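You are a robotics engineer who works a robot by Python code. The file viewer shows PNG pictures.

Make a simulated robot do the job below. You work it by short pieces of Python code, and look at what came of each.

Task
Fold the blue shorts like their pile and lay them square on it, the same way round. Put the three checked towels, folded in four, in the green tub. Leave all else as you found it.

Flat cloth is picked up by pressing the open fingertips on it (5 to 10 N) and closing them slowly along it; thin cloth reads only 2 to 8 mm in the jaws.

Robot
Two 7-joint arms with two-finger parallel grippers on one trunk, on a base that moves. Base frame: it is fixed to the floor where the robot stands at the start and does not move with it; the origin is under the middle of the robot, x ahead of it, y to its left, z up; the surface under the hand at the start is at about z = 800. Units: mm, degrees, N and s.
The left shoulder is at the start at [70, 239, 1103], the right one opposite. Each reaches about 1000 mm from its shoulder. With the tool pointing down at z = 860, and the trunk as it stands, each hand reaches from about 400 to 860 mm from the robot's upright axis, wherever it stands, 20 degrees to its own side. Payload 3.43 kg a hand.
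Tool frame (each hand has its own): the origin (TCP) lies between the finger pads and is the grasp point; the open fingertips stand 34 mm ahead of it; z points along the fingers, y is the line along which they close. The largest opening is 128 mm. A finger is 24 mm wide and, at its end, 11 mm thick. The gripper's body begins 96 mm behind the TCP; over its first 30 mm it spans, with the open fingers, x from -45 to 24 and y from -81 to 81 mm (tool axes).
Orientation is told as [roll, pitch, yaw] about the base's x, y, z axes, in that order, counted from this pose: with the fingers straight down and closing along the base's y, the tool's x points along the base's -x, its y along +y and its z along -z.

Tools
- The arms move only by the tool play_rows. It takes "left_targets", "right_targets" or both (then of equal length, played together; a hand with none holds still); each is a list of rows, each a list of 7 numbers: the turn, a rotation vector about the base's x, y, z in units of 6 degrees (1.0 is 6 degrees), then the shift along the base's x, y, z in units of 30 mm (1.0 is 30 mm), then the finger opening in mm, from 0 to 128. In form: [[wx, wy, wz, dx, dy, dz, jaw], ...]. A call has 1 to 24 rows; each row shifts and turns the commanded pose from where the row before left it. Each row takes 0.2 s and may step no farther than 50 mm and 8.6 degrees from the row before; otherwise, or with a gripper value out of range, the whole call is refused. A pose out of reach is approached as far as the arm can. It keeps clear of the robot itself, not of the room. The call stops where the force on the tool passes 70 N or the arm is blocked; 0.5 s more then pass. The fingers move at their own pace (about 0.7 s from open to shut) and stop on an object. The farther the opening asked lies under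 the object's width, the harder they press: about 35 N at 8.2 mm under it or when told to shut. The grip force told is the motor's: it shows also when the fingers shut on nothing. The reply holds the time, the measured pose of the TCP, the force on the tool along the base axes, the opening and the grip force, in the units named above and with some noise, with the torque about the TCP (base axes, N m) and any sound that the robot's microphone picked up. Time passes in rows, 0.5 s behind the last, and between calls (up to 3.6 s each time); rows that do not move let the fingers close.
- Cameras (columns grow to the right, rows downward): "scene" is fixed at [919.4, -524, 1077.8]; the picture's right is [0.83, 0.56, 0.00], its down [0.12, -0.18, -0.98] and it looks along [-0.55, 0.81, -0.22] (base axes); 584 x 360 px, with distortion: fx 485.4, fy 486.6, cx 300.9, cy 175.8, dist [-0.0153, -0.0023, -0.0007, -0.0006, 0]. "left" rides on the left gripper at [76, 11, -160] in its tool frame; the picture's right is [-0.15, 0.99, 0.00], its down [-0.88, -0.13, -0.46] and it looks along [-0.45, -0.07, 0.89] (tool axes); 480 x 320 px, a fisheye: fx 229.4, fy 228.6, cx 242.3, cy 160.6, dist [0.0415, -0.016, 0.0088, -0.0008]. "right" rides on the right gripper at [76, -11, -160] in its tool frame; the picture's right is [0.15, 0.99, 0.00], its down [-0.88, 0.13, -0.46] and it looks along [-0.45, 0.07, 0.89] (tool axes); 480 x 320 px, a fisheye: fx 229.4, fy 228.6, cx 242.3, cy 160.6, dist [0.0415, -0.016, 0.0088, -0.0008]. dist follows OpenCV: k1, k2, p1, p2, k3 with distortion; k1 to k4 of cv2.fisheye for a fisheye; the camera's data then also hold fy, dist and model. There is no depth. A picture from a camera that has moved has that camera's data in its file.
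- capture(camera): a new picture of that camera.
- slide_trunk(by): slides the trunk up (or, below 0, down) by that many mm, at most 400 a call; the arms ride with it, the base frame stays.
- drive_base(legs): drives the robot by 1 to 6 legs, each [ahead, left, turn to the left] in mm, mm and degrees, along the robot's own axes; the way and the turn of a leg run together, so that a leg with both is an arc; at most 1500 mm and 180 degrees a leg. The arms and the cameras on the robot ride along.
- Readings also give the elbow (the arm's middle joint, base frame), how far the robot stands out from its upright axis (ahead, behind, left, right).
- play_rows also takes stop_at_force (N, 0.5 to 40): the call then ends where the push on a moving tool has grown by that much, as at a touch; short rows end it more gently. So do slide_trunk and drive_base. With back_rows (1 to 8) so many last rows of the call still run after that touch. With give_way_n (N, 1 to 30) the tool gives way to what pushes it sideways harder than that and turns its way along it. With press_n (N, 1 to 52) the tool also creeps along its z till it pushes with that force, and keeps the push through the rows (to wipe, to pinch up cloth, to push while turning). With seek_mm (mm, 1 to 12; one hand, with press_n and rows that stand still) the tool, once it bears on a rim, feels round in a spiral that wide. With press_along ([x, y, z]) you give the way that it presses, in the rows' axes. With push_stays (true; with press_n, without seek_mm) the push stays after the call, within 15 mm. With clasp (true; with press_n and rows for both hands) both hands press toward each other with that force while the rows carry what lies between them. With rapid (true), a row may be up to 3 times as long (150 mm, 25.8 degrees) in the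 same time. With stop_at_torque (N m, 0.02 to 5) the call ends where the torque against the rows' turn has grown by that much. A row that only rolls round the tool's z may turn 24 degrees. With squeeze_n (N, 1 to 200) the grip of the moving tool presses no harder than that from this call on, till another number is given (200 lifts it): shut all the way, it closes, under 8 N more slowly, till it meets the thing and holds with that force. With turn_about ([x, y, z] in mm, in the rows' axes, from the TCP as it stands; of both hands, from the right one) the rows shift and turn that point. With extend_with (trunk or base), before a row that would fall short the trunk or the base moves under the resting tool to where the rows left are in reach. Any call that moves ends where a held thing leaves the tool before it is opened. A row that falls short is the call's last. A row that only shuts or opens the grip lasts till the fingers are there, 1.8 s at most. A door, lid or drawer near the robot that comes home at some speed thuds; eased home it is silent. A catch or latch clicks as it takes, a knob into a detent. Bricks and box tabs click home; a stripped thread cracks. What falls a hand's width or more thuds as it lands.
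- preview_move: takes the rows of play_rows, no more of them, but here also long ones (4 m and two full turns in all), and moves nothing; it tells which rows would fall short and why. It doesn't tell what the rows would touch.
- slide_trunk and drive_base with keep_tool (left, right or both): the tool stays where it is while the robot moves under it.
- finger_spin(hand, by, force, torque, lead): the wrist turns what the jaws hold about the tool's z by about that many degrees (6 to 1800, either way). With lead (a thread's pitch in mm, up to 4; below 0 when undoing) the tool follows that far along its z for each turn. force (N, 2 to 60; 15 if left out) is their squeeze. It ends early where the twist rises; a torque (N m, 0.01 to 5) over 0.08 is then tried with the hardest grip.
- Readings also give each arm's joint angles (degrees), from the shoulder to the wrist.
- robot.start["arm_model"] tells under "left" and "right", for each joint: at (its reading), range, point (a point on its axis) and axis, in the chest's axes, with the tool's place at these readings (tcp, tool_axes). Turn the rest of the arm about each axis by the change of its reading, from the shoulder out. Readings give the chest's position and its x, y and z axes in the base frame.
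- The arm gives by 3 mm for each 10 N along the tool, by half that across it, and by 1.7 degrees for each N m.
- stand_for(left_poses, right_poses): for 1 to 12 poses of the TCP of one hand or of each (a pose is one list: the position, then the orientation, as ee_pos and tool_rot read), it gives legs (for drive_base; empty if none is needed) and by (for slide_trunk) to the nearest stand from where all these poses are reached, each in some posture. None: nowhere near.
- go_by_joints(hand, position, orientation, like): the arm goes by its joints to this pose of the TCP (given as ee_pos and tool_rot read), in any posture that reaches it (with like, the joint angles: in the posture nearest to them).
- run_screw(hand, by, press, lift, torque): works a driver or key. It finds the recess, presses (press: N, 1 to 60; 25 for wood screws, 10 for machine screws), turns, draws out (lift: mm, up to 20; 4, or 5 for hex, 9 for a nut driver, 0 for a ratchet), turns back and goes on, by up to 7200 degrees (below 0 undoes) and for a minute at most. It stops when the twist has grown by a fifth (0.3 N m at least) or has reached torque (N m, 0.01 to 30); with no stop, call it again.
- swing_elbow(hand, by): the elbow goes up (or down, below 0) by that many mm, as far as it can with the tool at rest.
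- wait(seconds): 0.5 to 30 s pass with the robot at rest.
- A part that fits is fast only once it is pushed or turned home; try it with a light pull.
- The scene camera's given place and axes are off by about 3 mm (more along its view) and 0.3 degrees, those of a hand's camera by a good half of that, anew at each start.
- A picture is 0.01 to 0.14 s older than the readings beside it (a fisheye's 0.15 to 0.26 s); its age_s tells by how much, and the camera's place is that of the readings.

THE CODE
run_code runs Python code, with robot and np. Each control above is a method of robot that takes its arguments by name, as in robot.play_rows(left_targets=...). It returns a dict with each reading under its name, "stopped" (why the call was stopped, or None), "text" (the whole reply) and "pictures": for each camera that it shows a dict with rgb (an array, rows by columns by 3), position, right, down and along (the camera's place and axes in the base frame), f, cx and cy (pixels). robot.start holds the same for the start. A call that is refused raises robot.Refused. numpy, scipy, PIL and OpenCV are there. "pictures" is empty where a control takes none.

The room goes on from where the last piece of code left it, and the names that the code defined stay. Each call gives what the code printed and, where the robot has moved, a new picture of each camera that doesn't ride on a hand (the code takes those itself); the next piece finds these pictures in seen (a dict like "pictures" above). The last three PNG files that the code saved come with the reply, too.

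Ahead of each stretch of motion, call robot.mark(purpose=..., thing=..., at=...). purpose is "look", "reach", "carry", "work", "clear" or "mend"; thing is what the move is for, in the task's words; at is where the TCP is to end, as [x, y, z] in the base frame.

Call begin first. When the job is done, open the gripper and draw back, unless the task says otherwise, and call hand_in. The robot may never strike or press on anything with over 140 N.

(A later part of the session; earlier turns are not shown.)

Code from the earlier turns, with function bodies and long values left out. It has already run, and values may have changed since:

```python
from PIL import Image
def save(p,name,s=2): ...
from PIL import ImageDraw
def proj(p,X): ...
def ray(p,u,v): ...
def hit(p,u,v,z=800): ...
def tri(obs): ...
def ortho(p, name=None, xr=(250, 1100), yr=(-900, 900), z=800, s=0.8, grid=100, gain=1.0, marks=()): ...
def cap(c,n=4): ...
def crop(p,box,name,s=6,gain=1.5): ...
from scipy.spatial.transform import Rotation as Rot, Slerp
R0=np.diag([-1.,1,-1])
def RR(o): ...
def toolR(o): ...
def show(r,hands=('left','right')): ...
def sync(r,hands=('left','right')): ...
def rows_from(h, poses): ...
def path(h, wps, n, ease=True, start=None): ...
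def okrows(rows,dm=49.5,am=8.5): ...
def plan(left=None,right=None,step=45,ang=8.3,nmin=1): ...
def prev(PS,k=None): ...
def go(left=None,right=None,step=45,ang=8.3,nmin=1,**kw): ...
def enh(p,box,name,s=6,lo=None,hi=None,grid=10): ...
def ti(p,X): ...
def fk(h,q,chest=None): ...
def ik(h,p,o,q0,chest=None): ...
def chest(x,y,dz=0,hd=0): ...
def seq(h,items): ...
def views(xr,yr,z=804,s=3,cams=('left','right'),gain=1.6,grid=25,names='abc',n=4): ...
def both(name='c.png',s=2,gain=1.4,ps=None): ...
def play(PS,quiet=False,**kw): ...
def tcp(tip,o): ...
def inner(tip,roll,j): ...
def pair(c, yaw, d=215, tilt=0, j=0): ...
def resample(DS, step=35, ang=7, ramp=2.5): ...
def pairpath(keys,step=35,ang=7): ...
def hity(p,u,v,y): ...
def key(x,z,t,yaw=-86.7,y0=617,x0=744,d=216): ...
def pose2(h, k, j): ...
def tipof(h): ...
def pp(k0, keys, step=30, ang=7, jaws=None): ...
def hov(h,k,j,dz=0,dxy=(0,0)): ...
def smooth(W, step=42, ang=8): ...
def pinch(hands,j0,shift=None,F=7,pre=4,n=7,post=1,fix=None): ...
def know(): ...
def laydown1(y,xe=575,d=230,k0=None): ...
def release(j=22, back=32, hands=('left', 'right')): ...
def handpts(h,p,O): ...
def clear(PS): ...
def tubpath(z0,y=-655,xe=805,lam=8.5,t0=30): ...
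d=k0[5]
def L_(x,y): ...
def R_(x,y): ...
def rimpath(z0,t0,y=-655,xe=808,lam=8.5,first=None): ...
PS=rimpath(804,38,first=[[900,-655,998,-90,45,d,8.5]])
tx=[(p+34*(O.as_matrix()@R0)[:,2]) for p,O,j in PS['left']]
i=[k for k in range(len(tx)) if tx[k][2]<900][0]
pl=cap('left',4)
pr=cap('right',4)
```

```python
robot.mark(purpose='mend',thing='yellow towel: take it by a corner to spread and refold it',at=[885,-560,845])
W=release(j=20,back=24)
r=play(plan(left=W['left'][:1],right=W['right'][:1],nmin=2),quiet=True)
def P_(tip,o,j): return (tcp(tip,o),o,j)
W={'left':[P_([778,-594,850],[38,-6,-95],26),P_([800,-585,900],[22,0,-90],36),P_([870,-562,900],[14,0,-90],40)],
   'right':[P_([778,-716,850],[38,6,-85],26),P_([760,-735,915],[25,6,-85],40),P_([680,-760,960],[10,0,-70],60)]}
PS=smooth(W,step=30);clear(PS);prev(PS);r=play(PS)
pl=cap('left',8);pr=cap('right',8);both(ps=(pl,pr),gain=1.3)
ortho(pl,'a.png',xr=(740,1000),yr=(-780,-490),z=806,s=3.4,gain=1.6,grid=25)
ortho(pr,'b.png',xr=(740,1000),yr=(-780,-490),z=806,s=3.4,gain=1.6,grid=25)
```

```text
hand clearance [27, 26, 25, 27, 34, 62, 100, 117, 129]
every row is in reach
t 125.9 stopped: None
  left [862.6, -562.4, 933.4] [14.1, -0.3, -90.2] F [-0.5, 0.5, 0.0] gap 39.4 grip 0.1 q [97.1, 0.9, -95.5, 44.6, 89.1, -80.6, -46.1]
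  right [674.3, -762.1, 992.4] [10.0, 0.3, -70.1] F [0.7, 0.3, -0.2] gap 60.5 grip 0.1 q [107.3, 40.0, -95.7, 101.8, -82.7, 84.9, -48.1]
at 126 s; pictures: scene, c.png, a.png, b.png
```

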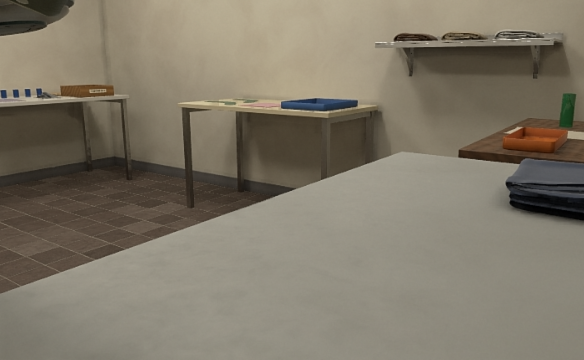

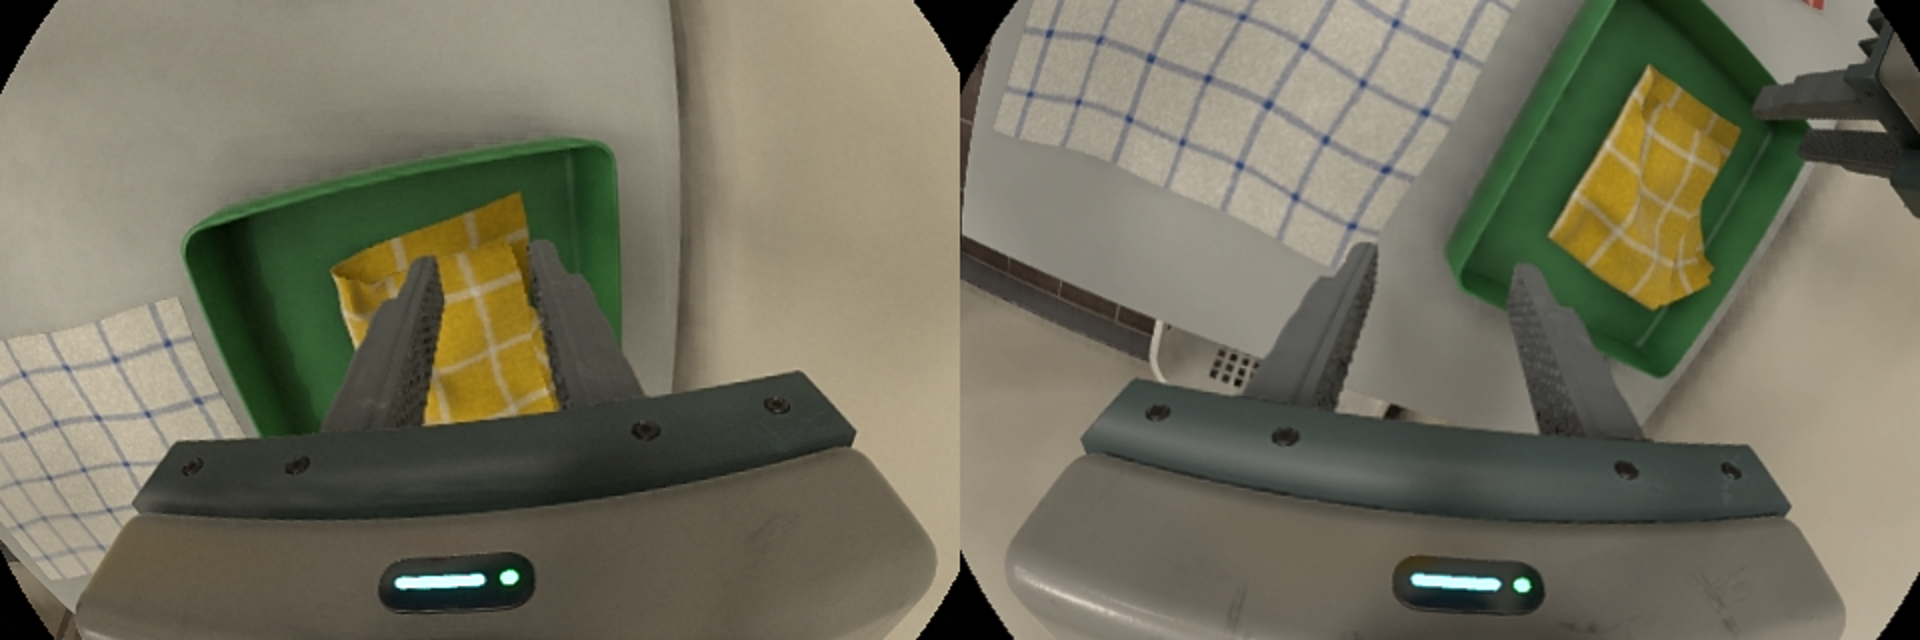

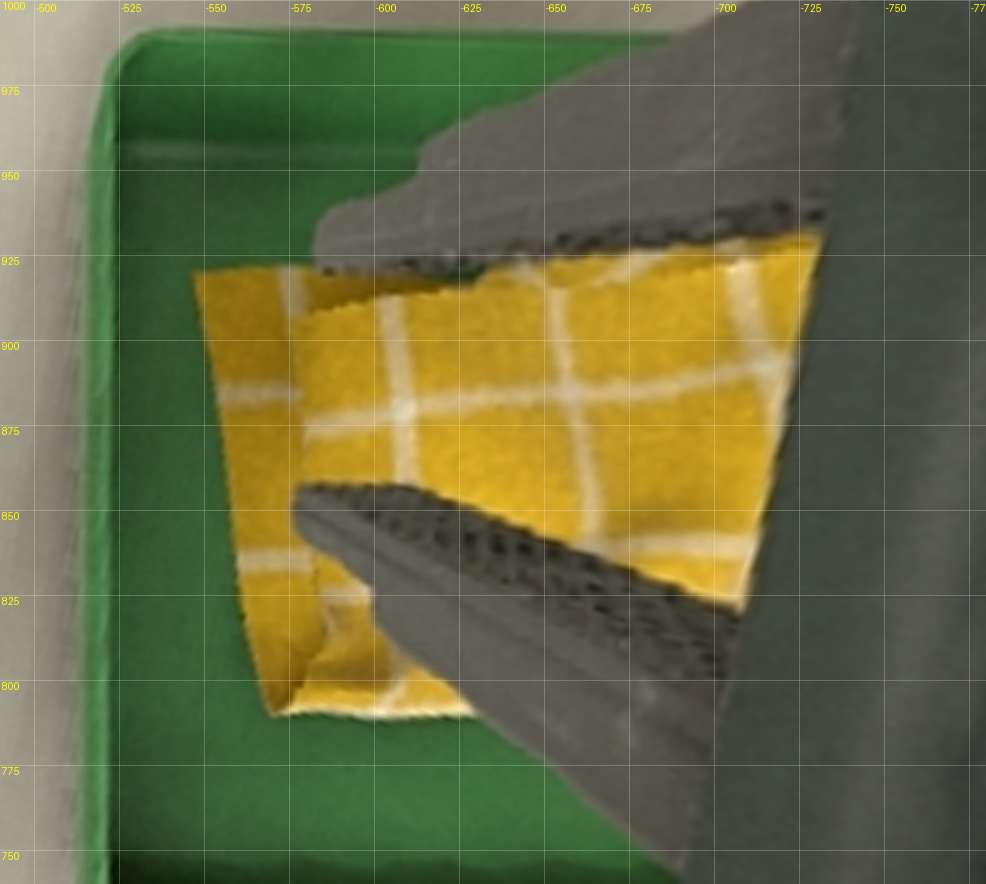

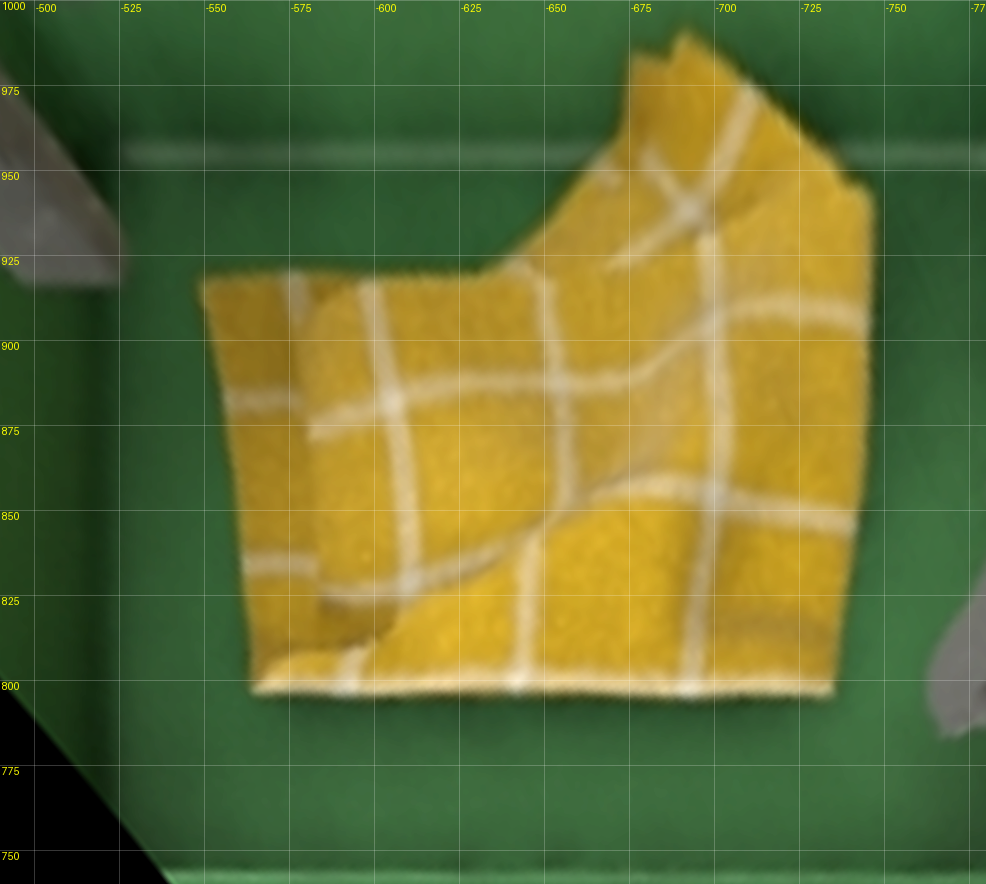

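```python
r=robot.drive_base(legs=[[90,30,0]],keep_tool='left');sync(r);show(r);print(r['robot x, y, heading'])
PS=smooth({'left':[P_([890,-560,860],[2,0,-87],40),P_([892,-560,811],[0,0,-86],40)]},step=28);clear(PS);prev(PS);r=play(PS)
pl=cap('left',4);ortho(pl,'a.png',xr=(800,980),yr=(-660,-490),z=806,s=4,gain=1.6,grid=25,marks=[tipof('left')])
both(gain=1.3)
```

```text
t 128.5 stopped: None
  left [861.3, -561.8, 933.7] [14.2, -0.2, -90.2] F [0.0, 0.2, -0.2] gap 39.4 grip 0.0 q [99.4, 7.5, -96.4, 71.9, 87.6, -81.5, -25.4]
  right [763.3, -731.6, 992.8] [10.1, 0.3, -70.1] F [0.5, 0.3, -0.5] gap 60.5 grip 0.1 q [107.3, 40.0, -95.7, 101.8, -82.7, 84.9, -48.1]
[124.1, -538.5, -0.1]
hand clearance [76, 82, 95, 102, 109, 112]
every row is in reach
t 130.3 stopped: None
  left [892.6, -560.2, 844.2] [0.0, -0.1, -85.9] F [-0.3, 0.2, 0.6] gap 39.4 grip 0.0 q [89.8, -2.7, -94.5, 41.3, 93.2, -86.6, -42.0]
at 130 s; pictures: scene, a.png, c.png
```

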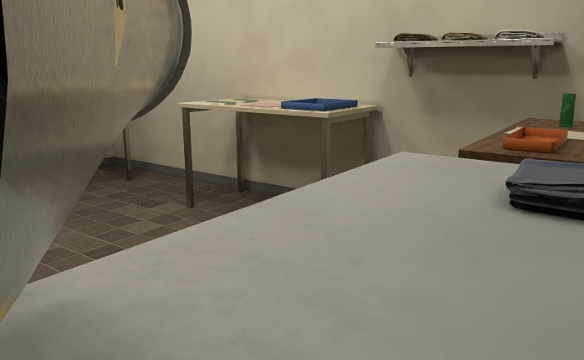

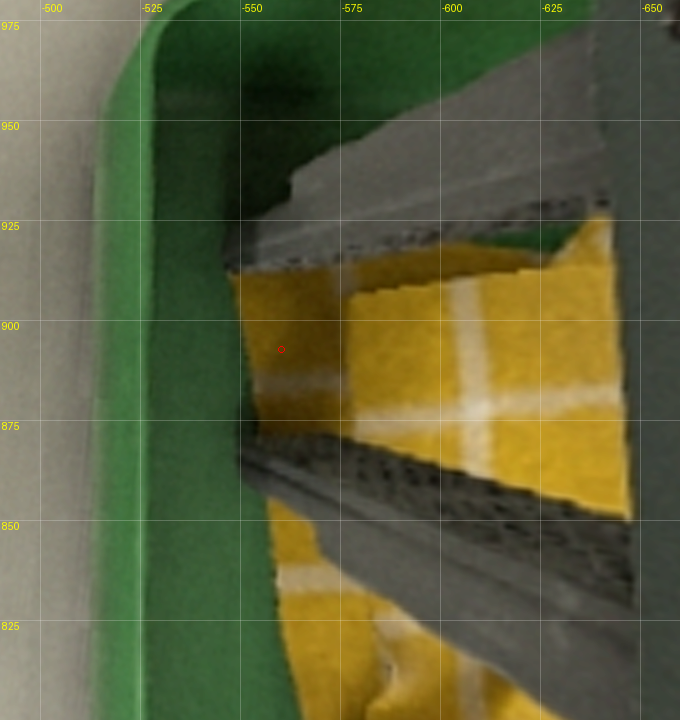

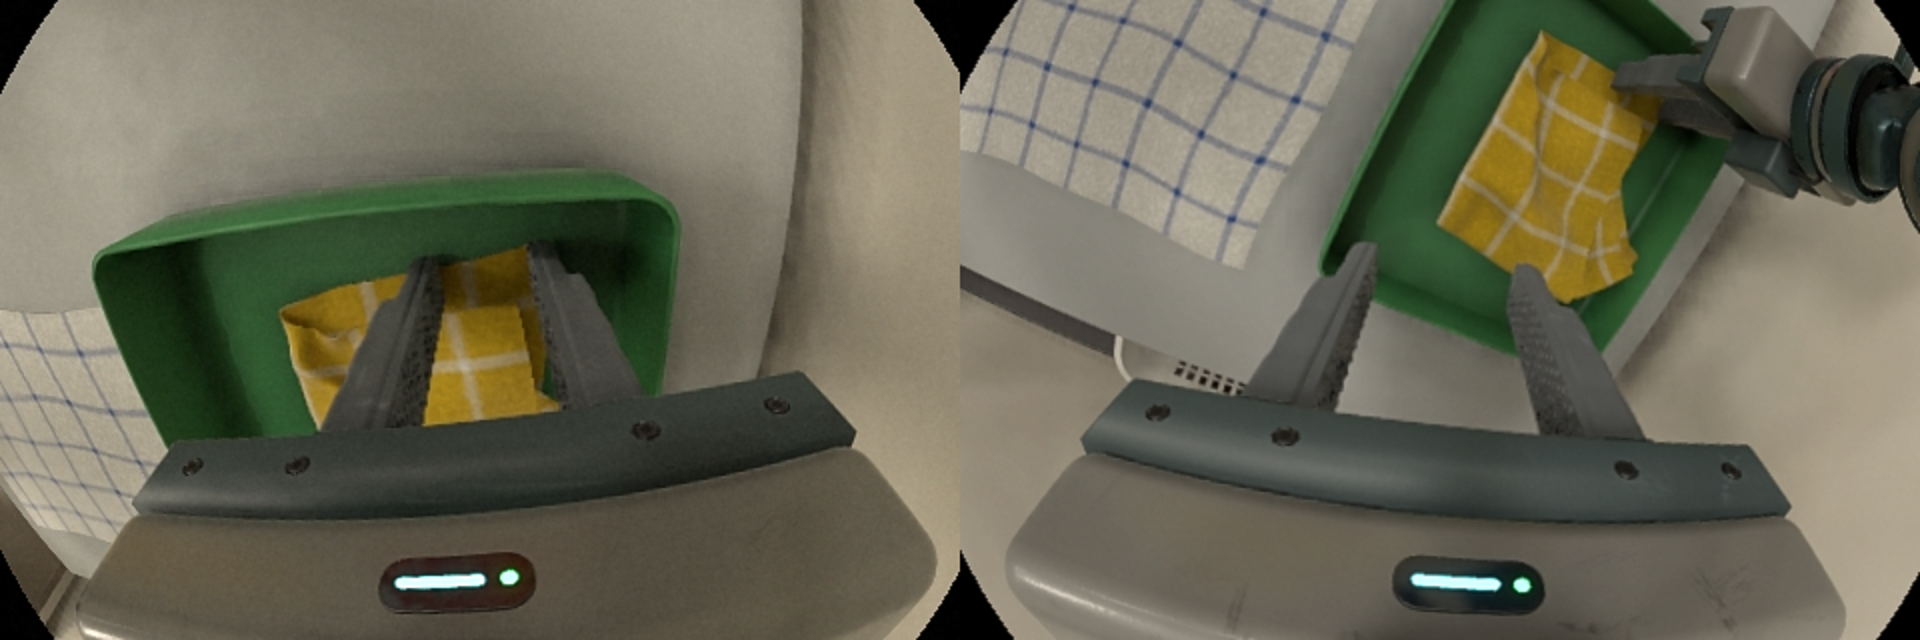

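```python
r=pinch(('left',),40,F=7,pre=5,n=7,fix={'left':[-4,-1,-2]})
both(gain=1.3)
```

```text
t 138.0 stopped: None
  left [889.2, -561.1, 839.4] [0.1, -0.4, -85.7] F [-0.2, 0.5, 7.0] gap 5.8 grip 4.1 q [89.3, -2.1, -94.1, 43.0, 92.5, -86.1, -40.8]
at 138 s; pictures: scene, c.png
```

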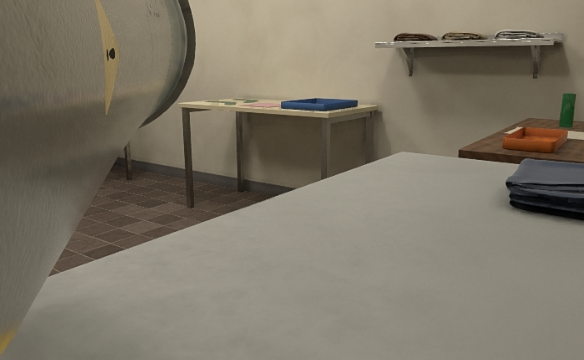

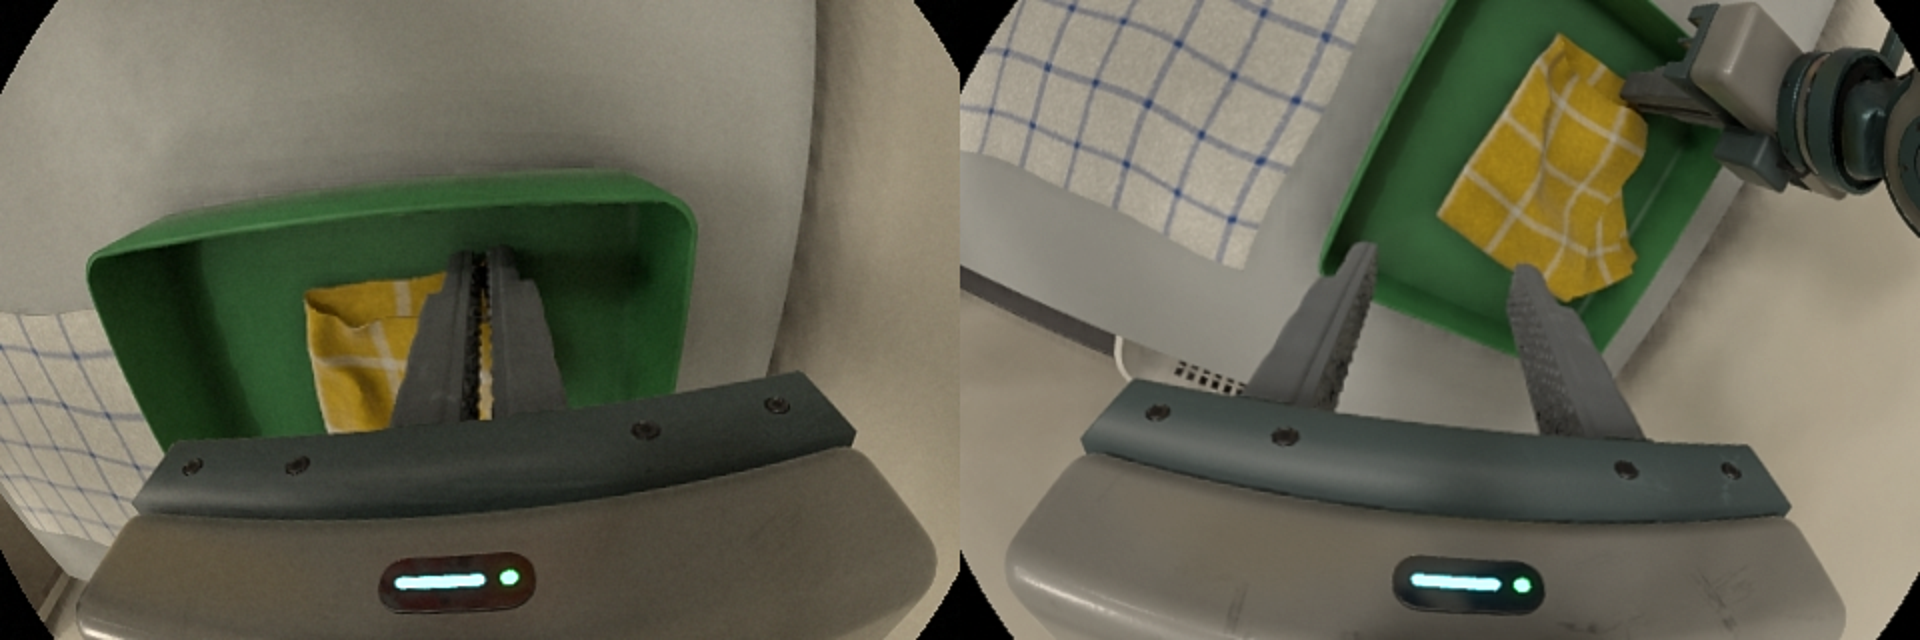

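```python
PS=smooth({'left':[P_([865,-552,905],[8,0,-86],0)]},step=25);r=play(PS)
both(gain=1.3)
```

```text
t 139.7 stopped: None
  left [859.6, -552.2, 935.4] [7.5, 0.5, -86.2] F [-0.2, 0.3, -0.2] gap 2.2 grip 35.0 q [98.2, 6.0, -93.4, 65.1, 91.3, -87.9, -27.3]
at 140 s; pictures: scene, c.png
```

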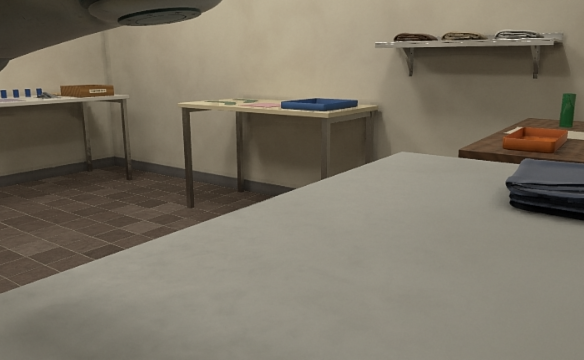

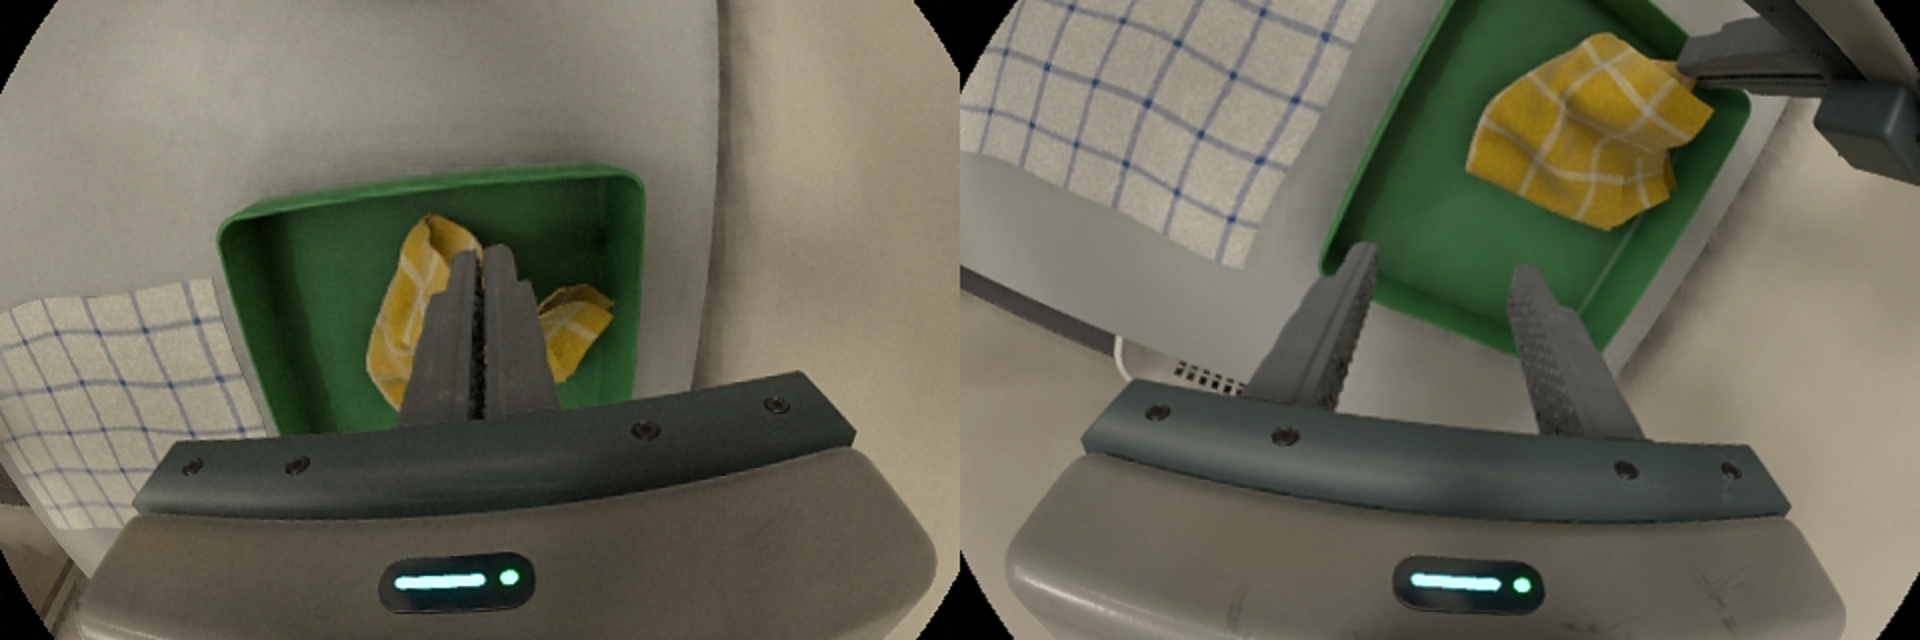

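```python
def hz(yaw,down=0):
    # fingers level, pointing along heading yaw, camera on top
    return Rot.from_euler('z',yaw-90,degrees=True)*Rot.from_euler('x',90-down,degrees=True)*RR([0,0,-90])
def PO(tip,O,j):
    O=O if isinstance(O,Rot) else RR(O)
    return (np.array(tip,float)-34*(O.as_matrix()@R0)[:,2],O,j)
print(hz(90).as_matrix()@R0)
W={'left':[PO([830,-560,1100],[30,0,-88],0),PO([790,-540,1250],[50,0,-90],0),PO([700,-470,1295],[50,0,-90],0)],
   'right':[PO([735,-770,985],[5,0,-80],60),PO([700,-760,1020],hz(90,50),60),PO([690,-730,1030],hz(90,15),60)]}
PS=smooth(W,step=36);print(len(PS['left']));clear(PS);prev(PS)
```

```text
[[-2.22044605e-16  1.00000000e+00  0.00000000e+00]
 [ 2.22044605e-16  0.00000000e+00  1.00000000e+00]
 [ 1.00000000e+00  2.22044605e-16 -2.22044605e-16]]
17
hand clearance [86, 83, 79, 81, 79, 80, 95, 119, 149, 182, 216, 250, 290, 325, 337, 347, 352]
every row is in reach
at 140 s; pictures: scene
```

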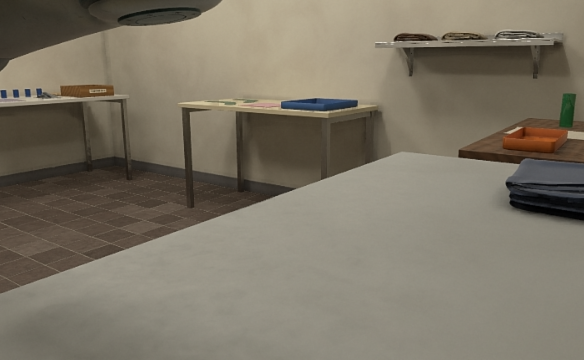

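```python
r=play(PS)
if not r['stopped'] and r['left_finger_gap']>1.2:
    r=robot.drive_base(legs=[[-120,340,0]]);sync(r);show(r);print(r['robot x, y, heading'])
sc=cap('scene',4);save(sc,'a.png',2);both(gain=1.3)
```

```text
t 143.9 stopped: None
  left [674.0, -470.5, 1316.5] [50.2, 0.2, -90.0] F [0.8, 2.0, -0.8] gap 2.2 grip 34.8 q [133.9, 25.5, -80.3, 110.1, 86.8, -98.4, -6.3]
  right [689.5, -762.8, 1038.7] [-0.5, 75.0, -90.4] F [3.5, 1.2, -0.3] gap 60.5 grip 0.1 q [78.9, 66.8, -75.5, 102.6, -24.7, 57.9, -73.9]
t 146.9 stopped: None
  left [554.8, -128.1, 1316.7] [50.4, -0.2, -90.1] F [0.2, 2.0, -0.5] gap 2.2 grip 34.8 q [133.9, 25.7, -80.3, 110.3, 86.7, -98.2, -6.1]
  right [570.3, -420.9, 1039.3] [-0.2, 75.1, -90.1] F [4.4, 2.3, -1.2] gap 60.5 grip 0.1 q [78.8, 66.8, -75.4, 102.6, -24.6, 57.9, -74.1]
[10.2, -197.2, -0.0]
at 151 s; pictures: scene, a.png, c.png
```

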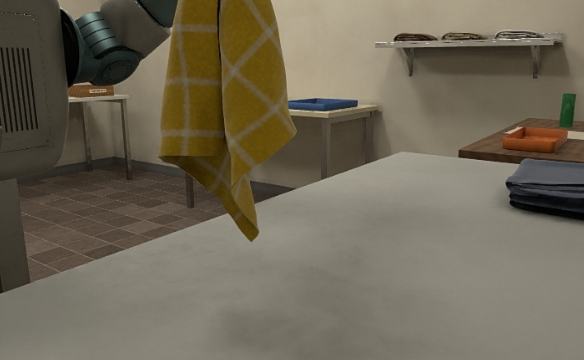

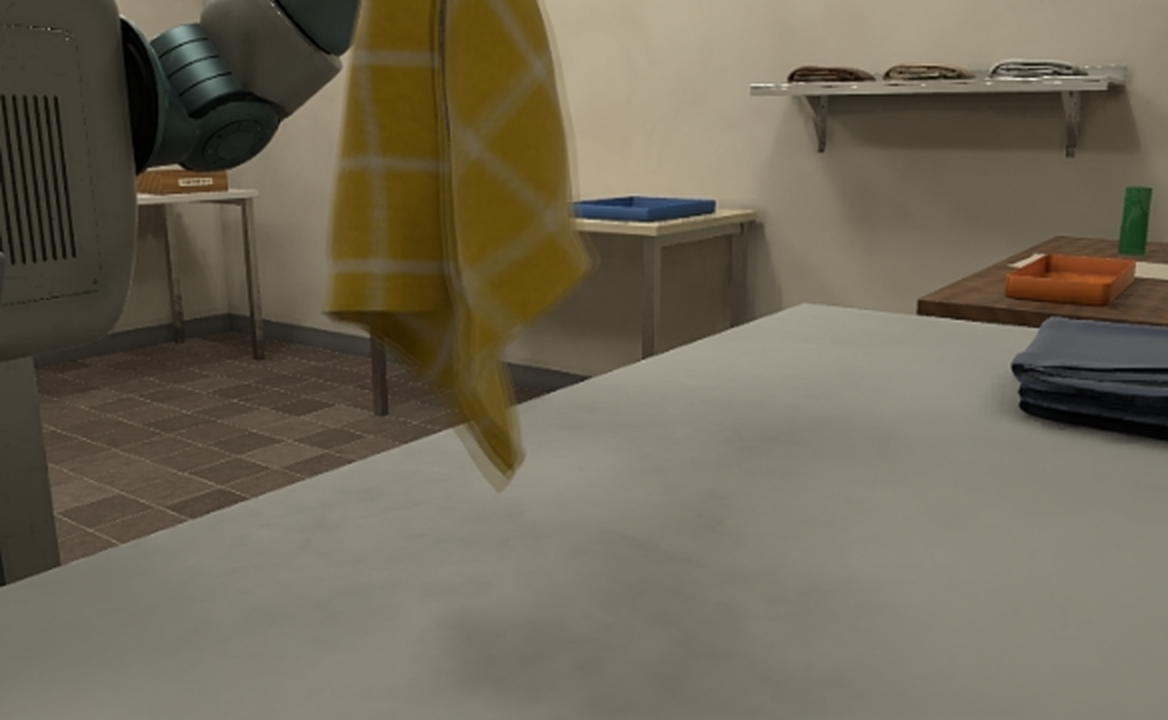

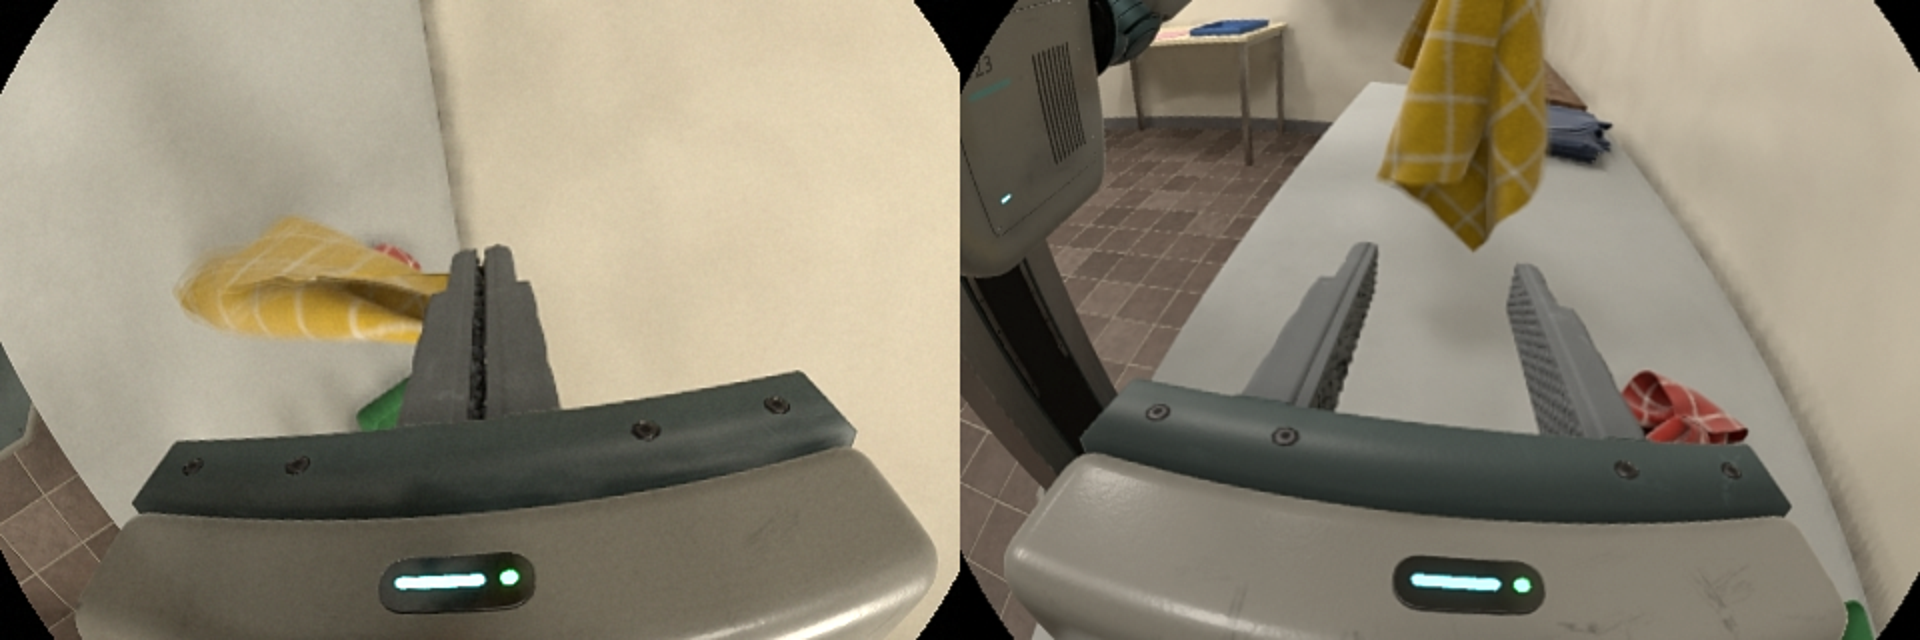

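```python
def cropg(p,box,name,s=5,gain=1.5,grid=20):
    a=np.clip(p['rgb'].astype(float)*gain,0,255).astype('u1')
    im=Image.fromarray(a).crop(box);im=im.resize((im.width*s,im.height*s),Image.BICUBIC);D=ImageDraw.Draw(im,'RGBA')
    for u in range(-(-box[0]//grid)*grid,box[2],grid): D.text(((u-box[0]+.5)*s+2,0),str(u),fill=(0,255,255,255));D.line([((u-box[0]+.5)*s,0),((u-box[0]+.5)*s,im.height)],fill=(0,255,255,45))
    for v in range(-(-box[1]//grid)*grid,box[3],grid): D.text((0,(v-box[1]+.5)*s),str(v),fill=(0,255,255,255));D.line([(0,(v-box[1]+.5)*s),(im.width,(v-box[1]+.5)*s)],fill=(0,255,255,45))
    im.save(name)
sc=cap('scene',2);pl=cap('left',2);pr=cap('right',2)
cropg(sc,(140,0,320,255),'a.png',4,1.8);cropg(pr,(195,0,315,140),'b.png',7,1.5);cropg(pl,(75,85,255,200),'c.png',6,1.1)
```

```text
at 151 s; pictures: a.png, b.png, c.png
```

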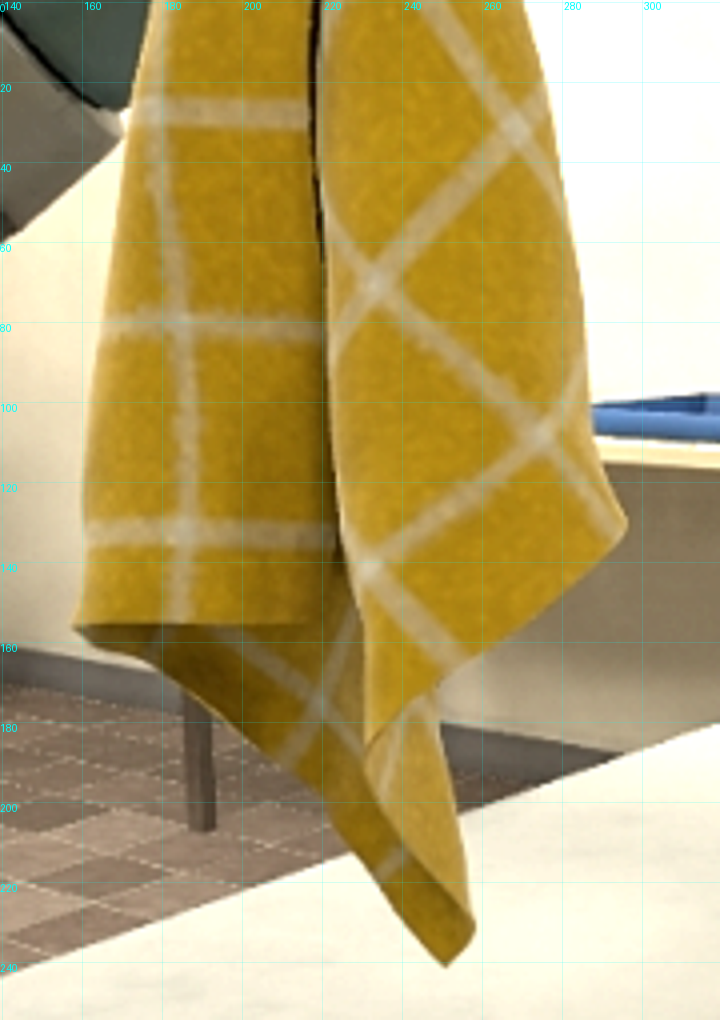

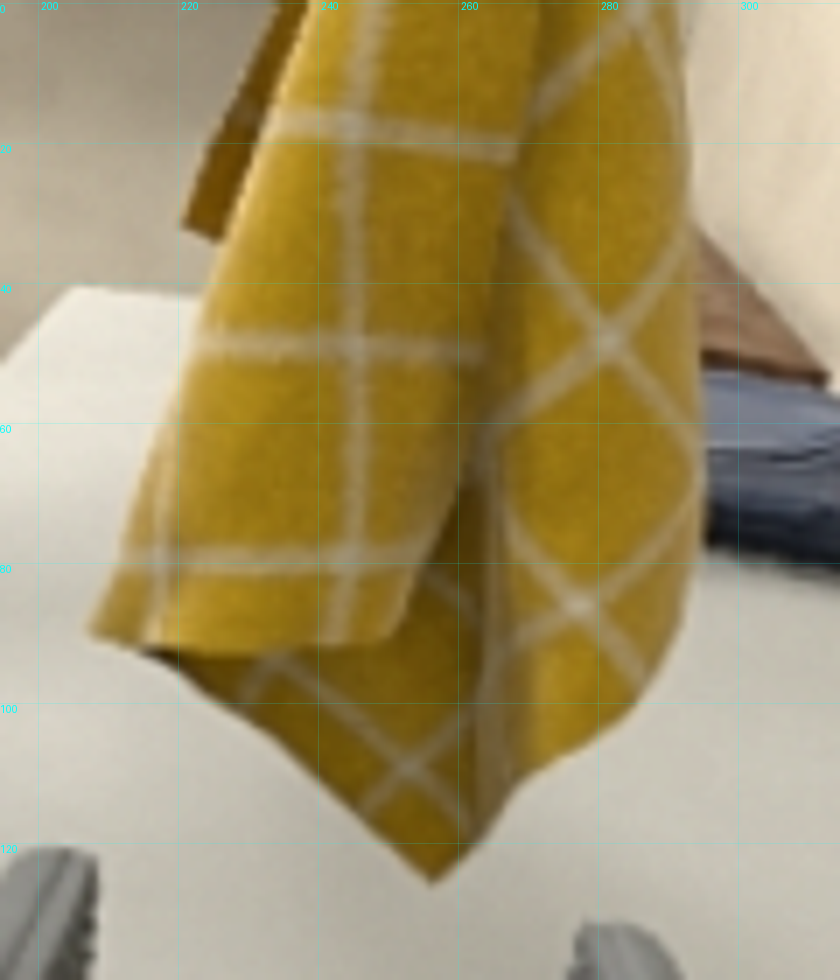

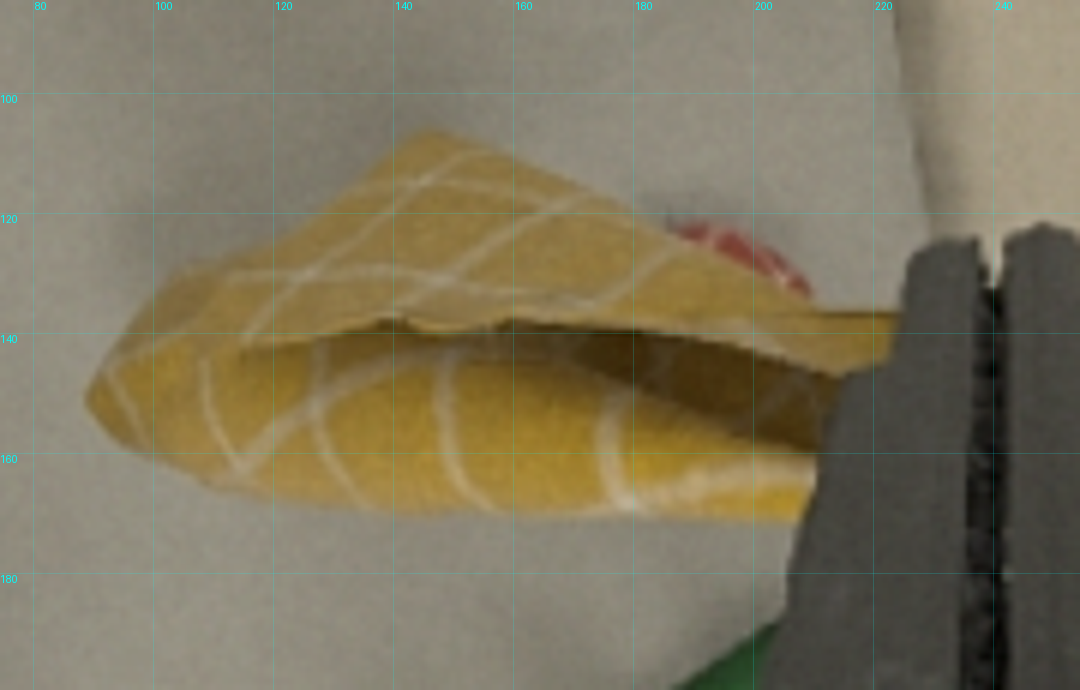

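```python
def T(nm,*o):
    X,e=tri(o);print(nm,X.round(),np.round(e,1));return X
T('cross low',(pr,243.5,80),(sc,185,133));T('cross mid',(pr,245,49),(sc,186,81));T('cross up',(pr,245,18),(sc,178,28))
T('C',(pr,256,125),(sc,251,241));T('D',(pr,250,90),(sc,217,156));T('flap fold',(pr,207,90),(sc,158,156))
T('B',(pr,221,32),(pl,115,142));T('B2',(pr,221,32),(pl,138,138))
T('x',(pr,281.5,48),(sc,233,71));T('x2',(pr,277.5,86),(sc,232,141));T('far fold',(sc,296,131),(pl,146,106))
print(tipof('left'),pl['position'],pr['position'])
```

```text
cross low [ 569. -208. 1016.] [1. 1.]
cross mid [ 564. -198. 1064.] [0.7 0.7]
cross up [ 557. -199. 1113.] [0.9 0.9]
C [ 609. -162.  903.] [0.3 0.3]
D [ 584. -182.  990.] [2.4 2.4]
flap fold [ 510. -194.  985.] [2.1 2.1]
B [ 525. -144. 1077.] [6.8 6.8]
B2 [ 543. -153. 1085.] [24.1 24.1]
x [ 619. -193. 1074.] [0.3 0.3]
x2 [ 625. -204. 1013.] [0.6 0.6]
far fold [ 633. -118. 1013.] [2.3 2.3]
[ 580.99727832 -128.22137389 1295.02771638] [ 439.2  -53.3 1426.6] [ 560.  -556.  1153.7]
at 151 s; pictures: none, as the robot has not moved
```

```python
robot.mark(purpose='mend',thing='yellow towel: take its second corner in the air',at=[555,-150,1085])
W={'left':[PO([605,-95,1280],[45,0,-40],0)],'right':[PO([500,-250,1085],hz(61,12),50)]}
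PS=smooth(W,step=25,ang=5);print(len(PS['left']));clear(PS);prev(PS);r=play(PS)
```

```text
12
hand clearance [346, 337, 325, 314, 303, 286, 269, 251, 232, 217, 208, 204]
right hand would fall short: row 11, 12 (row 11: joint 4 at its end (1 is at the shoulder); short by 3.0 mm and 1.0 degrees; the last pose is in reach with the trunk moved by -100.0 mm; with extend_with the robot looks for a place from which the rows are in reach)
!! off right 10.8
t 154.4 stopped: None
  left [588.5, -115.1, 1304.5] [45.4, -0.1, -42.0] F [0.8, 1.7, -0.4] gap 2.4 grip 35.0 q [147.2, 6.7, -111.0, 85.8, 104.8, -105.1, 19.5]
  right [490.1, -287.6, 1089.7] [-0.6, 77.9, -117.7] F [3.4, 1.9, -1.4] gap 51.5 grip 0.1 q [97.3, 66.3, -90.5, 144.0, -130.9, 20.0, 49.0]
at 155 s; pictures: scene
```

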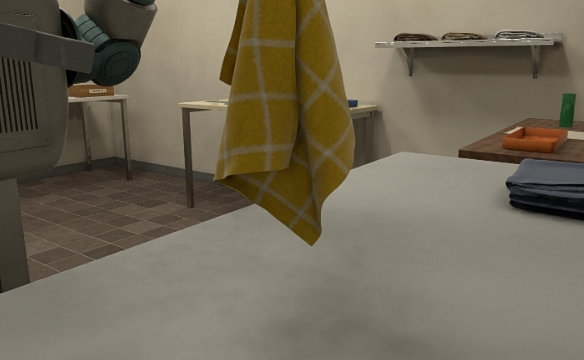

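```python
sc=cap('scene',2);pl=cap('left',2);pr=cap('right',2)
cropg(sc,(140,0,380,275),'a.png',4,1.8);cropg(pr,(150,0,350,200),'b.png',5,1.5);cropg(pl,(75,75,255,200),'c.png',6,1.1)
```

```text
at 156 s; pictures: a.png, b.png, c.png
```

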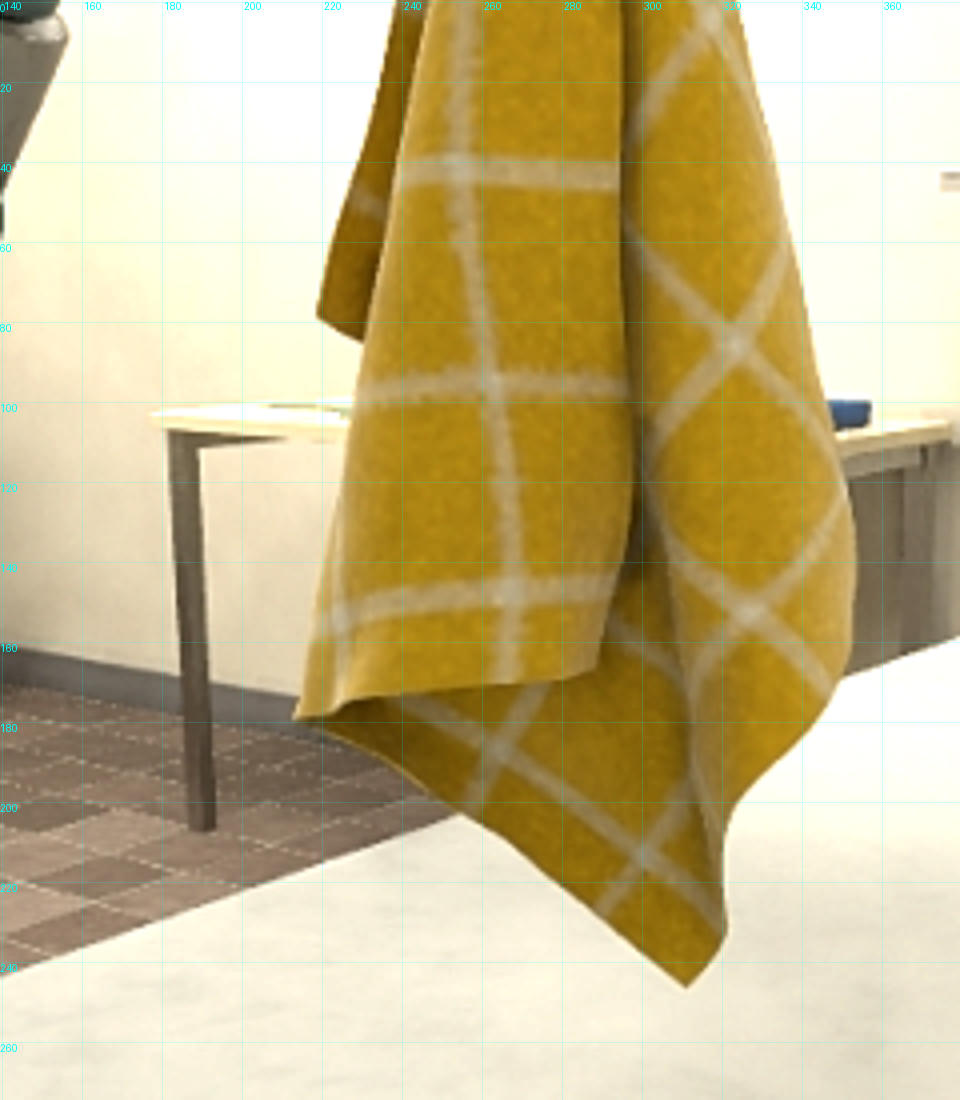

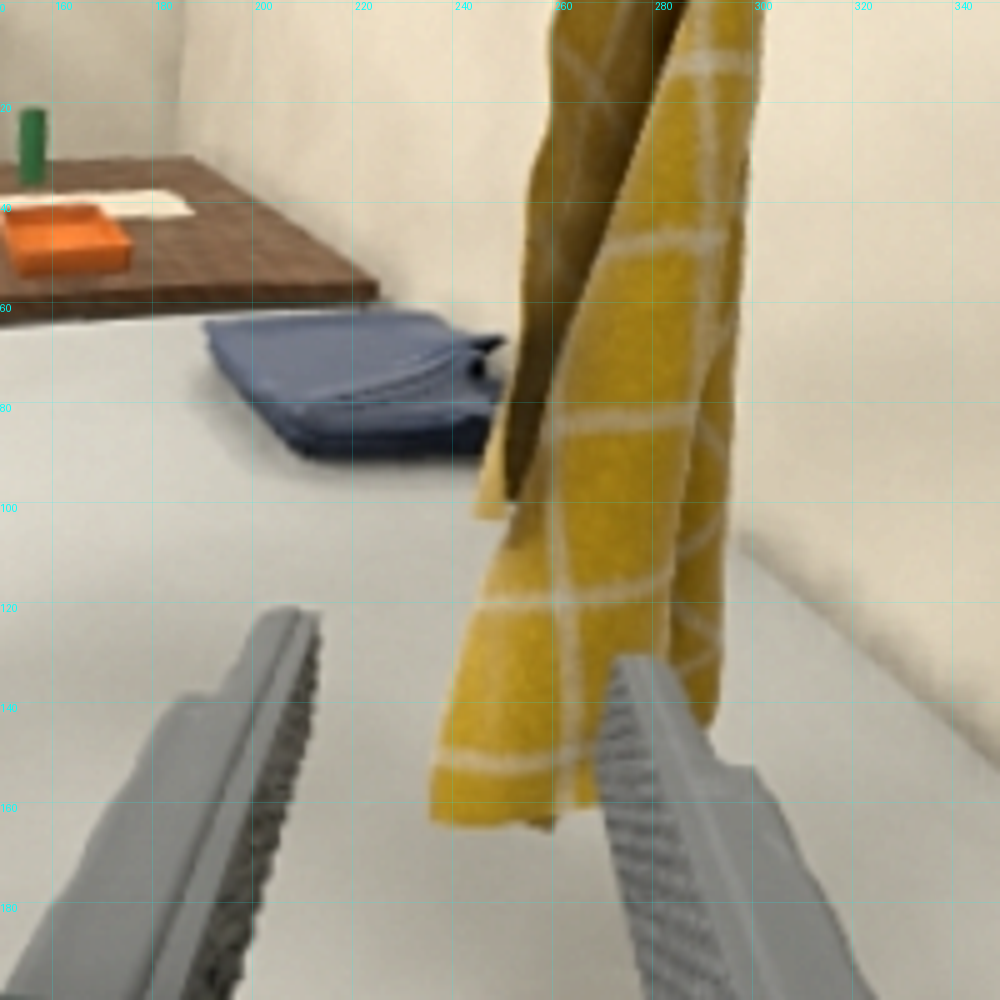

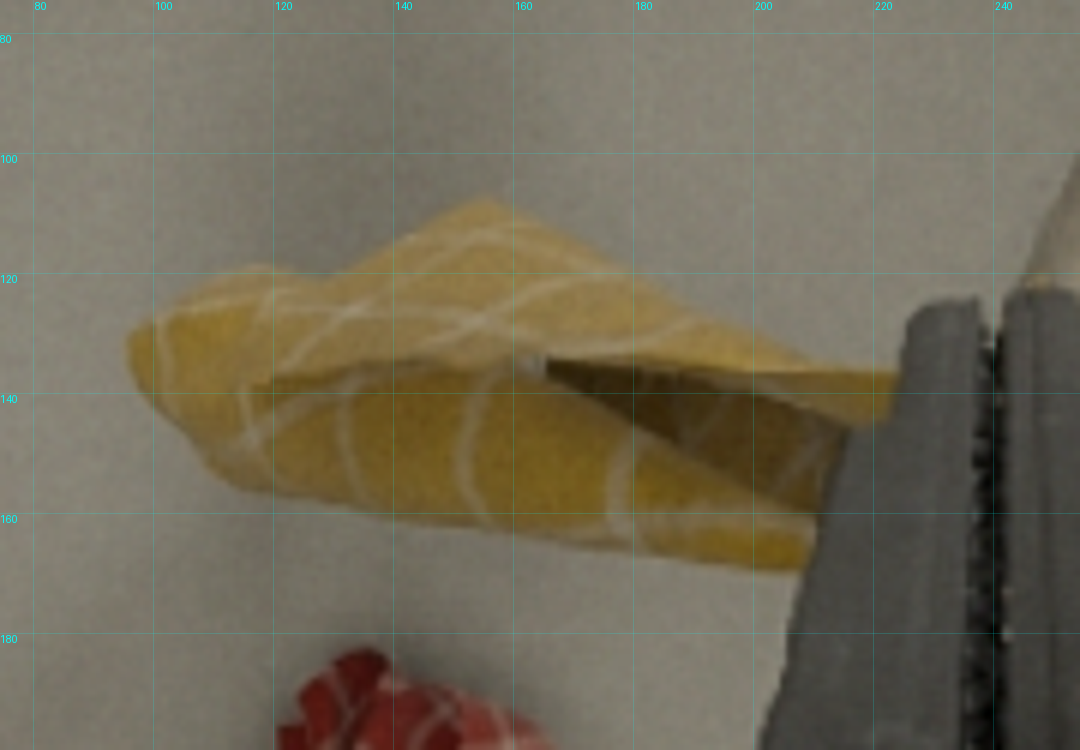

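```python
B=T('B',(sc,219,78.5),(pl,116,139));print([np.round(x,1) for x in proj(pr,B)[:2]])
T('B r',(sc,219,78.5),(pr,252,100))
E=T('edge line',(sc,228.5,48),(pl,131,136));print([np.round(x,1) for x in proj(pr,E)[:2]])
T('flap fold',(sc,213,179),(pr,236,164));T('flap fold',(sc,222,154),(pr,262,152))
T('far fold',(pl,155,108),(pr,245,103))
T('cross',(sc,262,96),(pr,286,116));T('cross',(sc,254,42),(pr,289,83))
for nm,(u,v) in dict(a=(133,126),b=(154,128),c=(122,135)).items():
    print(nm,[hit(pl,u,v,z).round() for z in(1030,1060,1090)])
print(tipof('right'),tipof('left'))
```

```text
B [ 568. -153. 1067.] [2.6 2.6]
[np.float64(248.4), np.float64(100.9)]
B r [ 570. -158. 1068.] [2. 2.]
edge line [ 574. -141. 1098.] [5.5 5.5]
[np.float64(252.1), np.float64(76.7)]
flap fold [ 559. -163.  962.] [0.6 0.6]
flap fold [ 590. -181.  994.] [1. 1.]
far fold [ 618.  -68. 1020.] [5.4 5.4]
cross [ 629. -167. 1048.] [3.4 3.4]
cross [ 621. -165. 1099.] [1.1 1.1]
a [array([ 598., -119., 1030.]), array([ 588., -121., 1060.]), array([ 577., -123., 1090.])]
b [array([ 636., -104., 1030.]), array([ 623., -107., 1060.]), array([ 610., -110., 1090.])]
c [array([ 587., -142., 1030.]), array([ 578., -142., 1060.]), array([ 568., -142., 1090.])]
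[ 505.23741839 -258.00152771 1082.57335964] [ 604.72987058  -97.13717235 1280.62683256]
at 156 s; pictures: none, as the robot has not moved
```

```python
def hd(a): return np.array([np.cos(np.radians(a)),np.sin(np.radians(a)),0])
G=np.array([571,-152,1082.])-4*hd(-30)
PS=smooth({'right':[PO(G-25*hd(60),hz(60,10),26)]},step=22);prev(PS);r=play(PS);print(tipof('right'),G-25*hd(60))
```

```text
every row is in reach
t 157.8 stopped: None
  right [538.4, -200.8, 1088.0] [0.4, 79.7, -119.6] F [2.9, 1.4, -0.8] gap 27.5 grip 0.0 q [86.3, 48.7, -80.0, 138.5, -146.9, 34.2, 61.4]
[ 555.12937154 -171.83152851 1081.92087283] [ 555.03589838 -171.65063509 1082.        ]
at 158 s; pictures: scene
```

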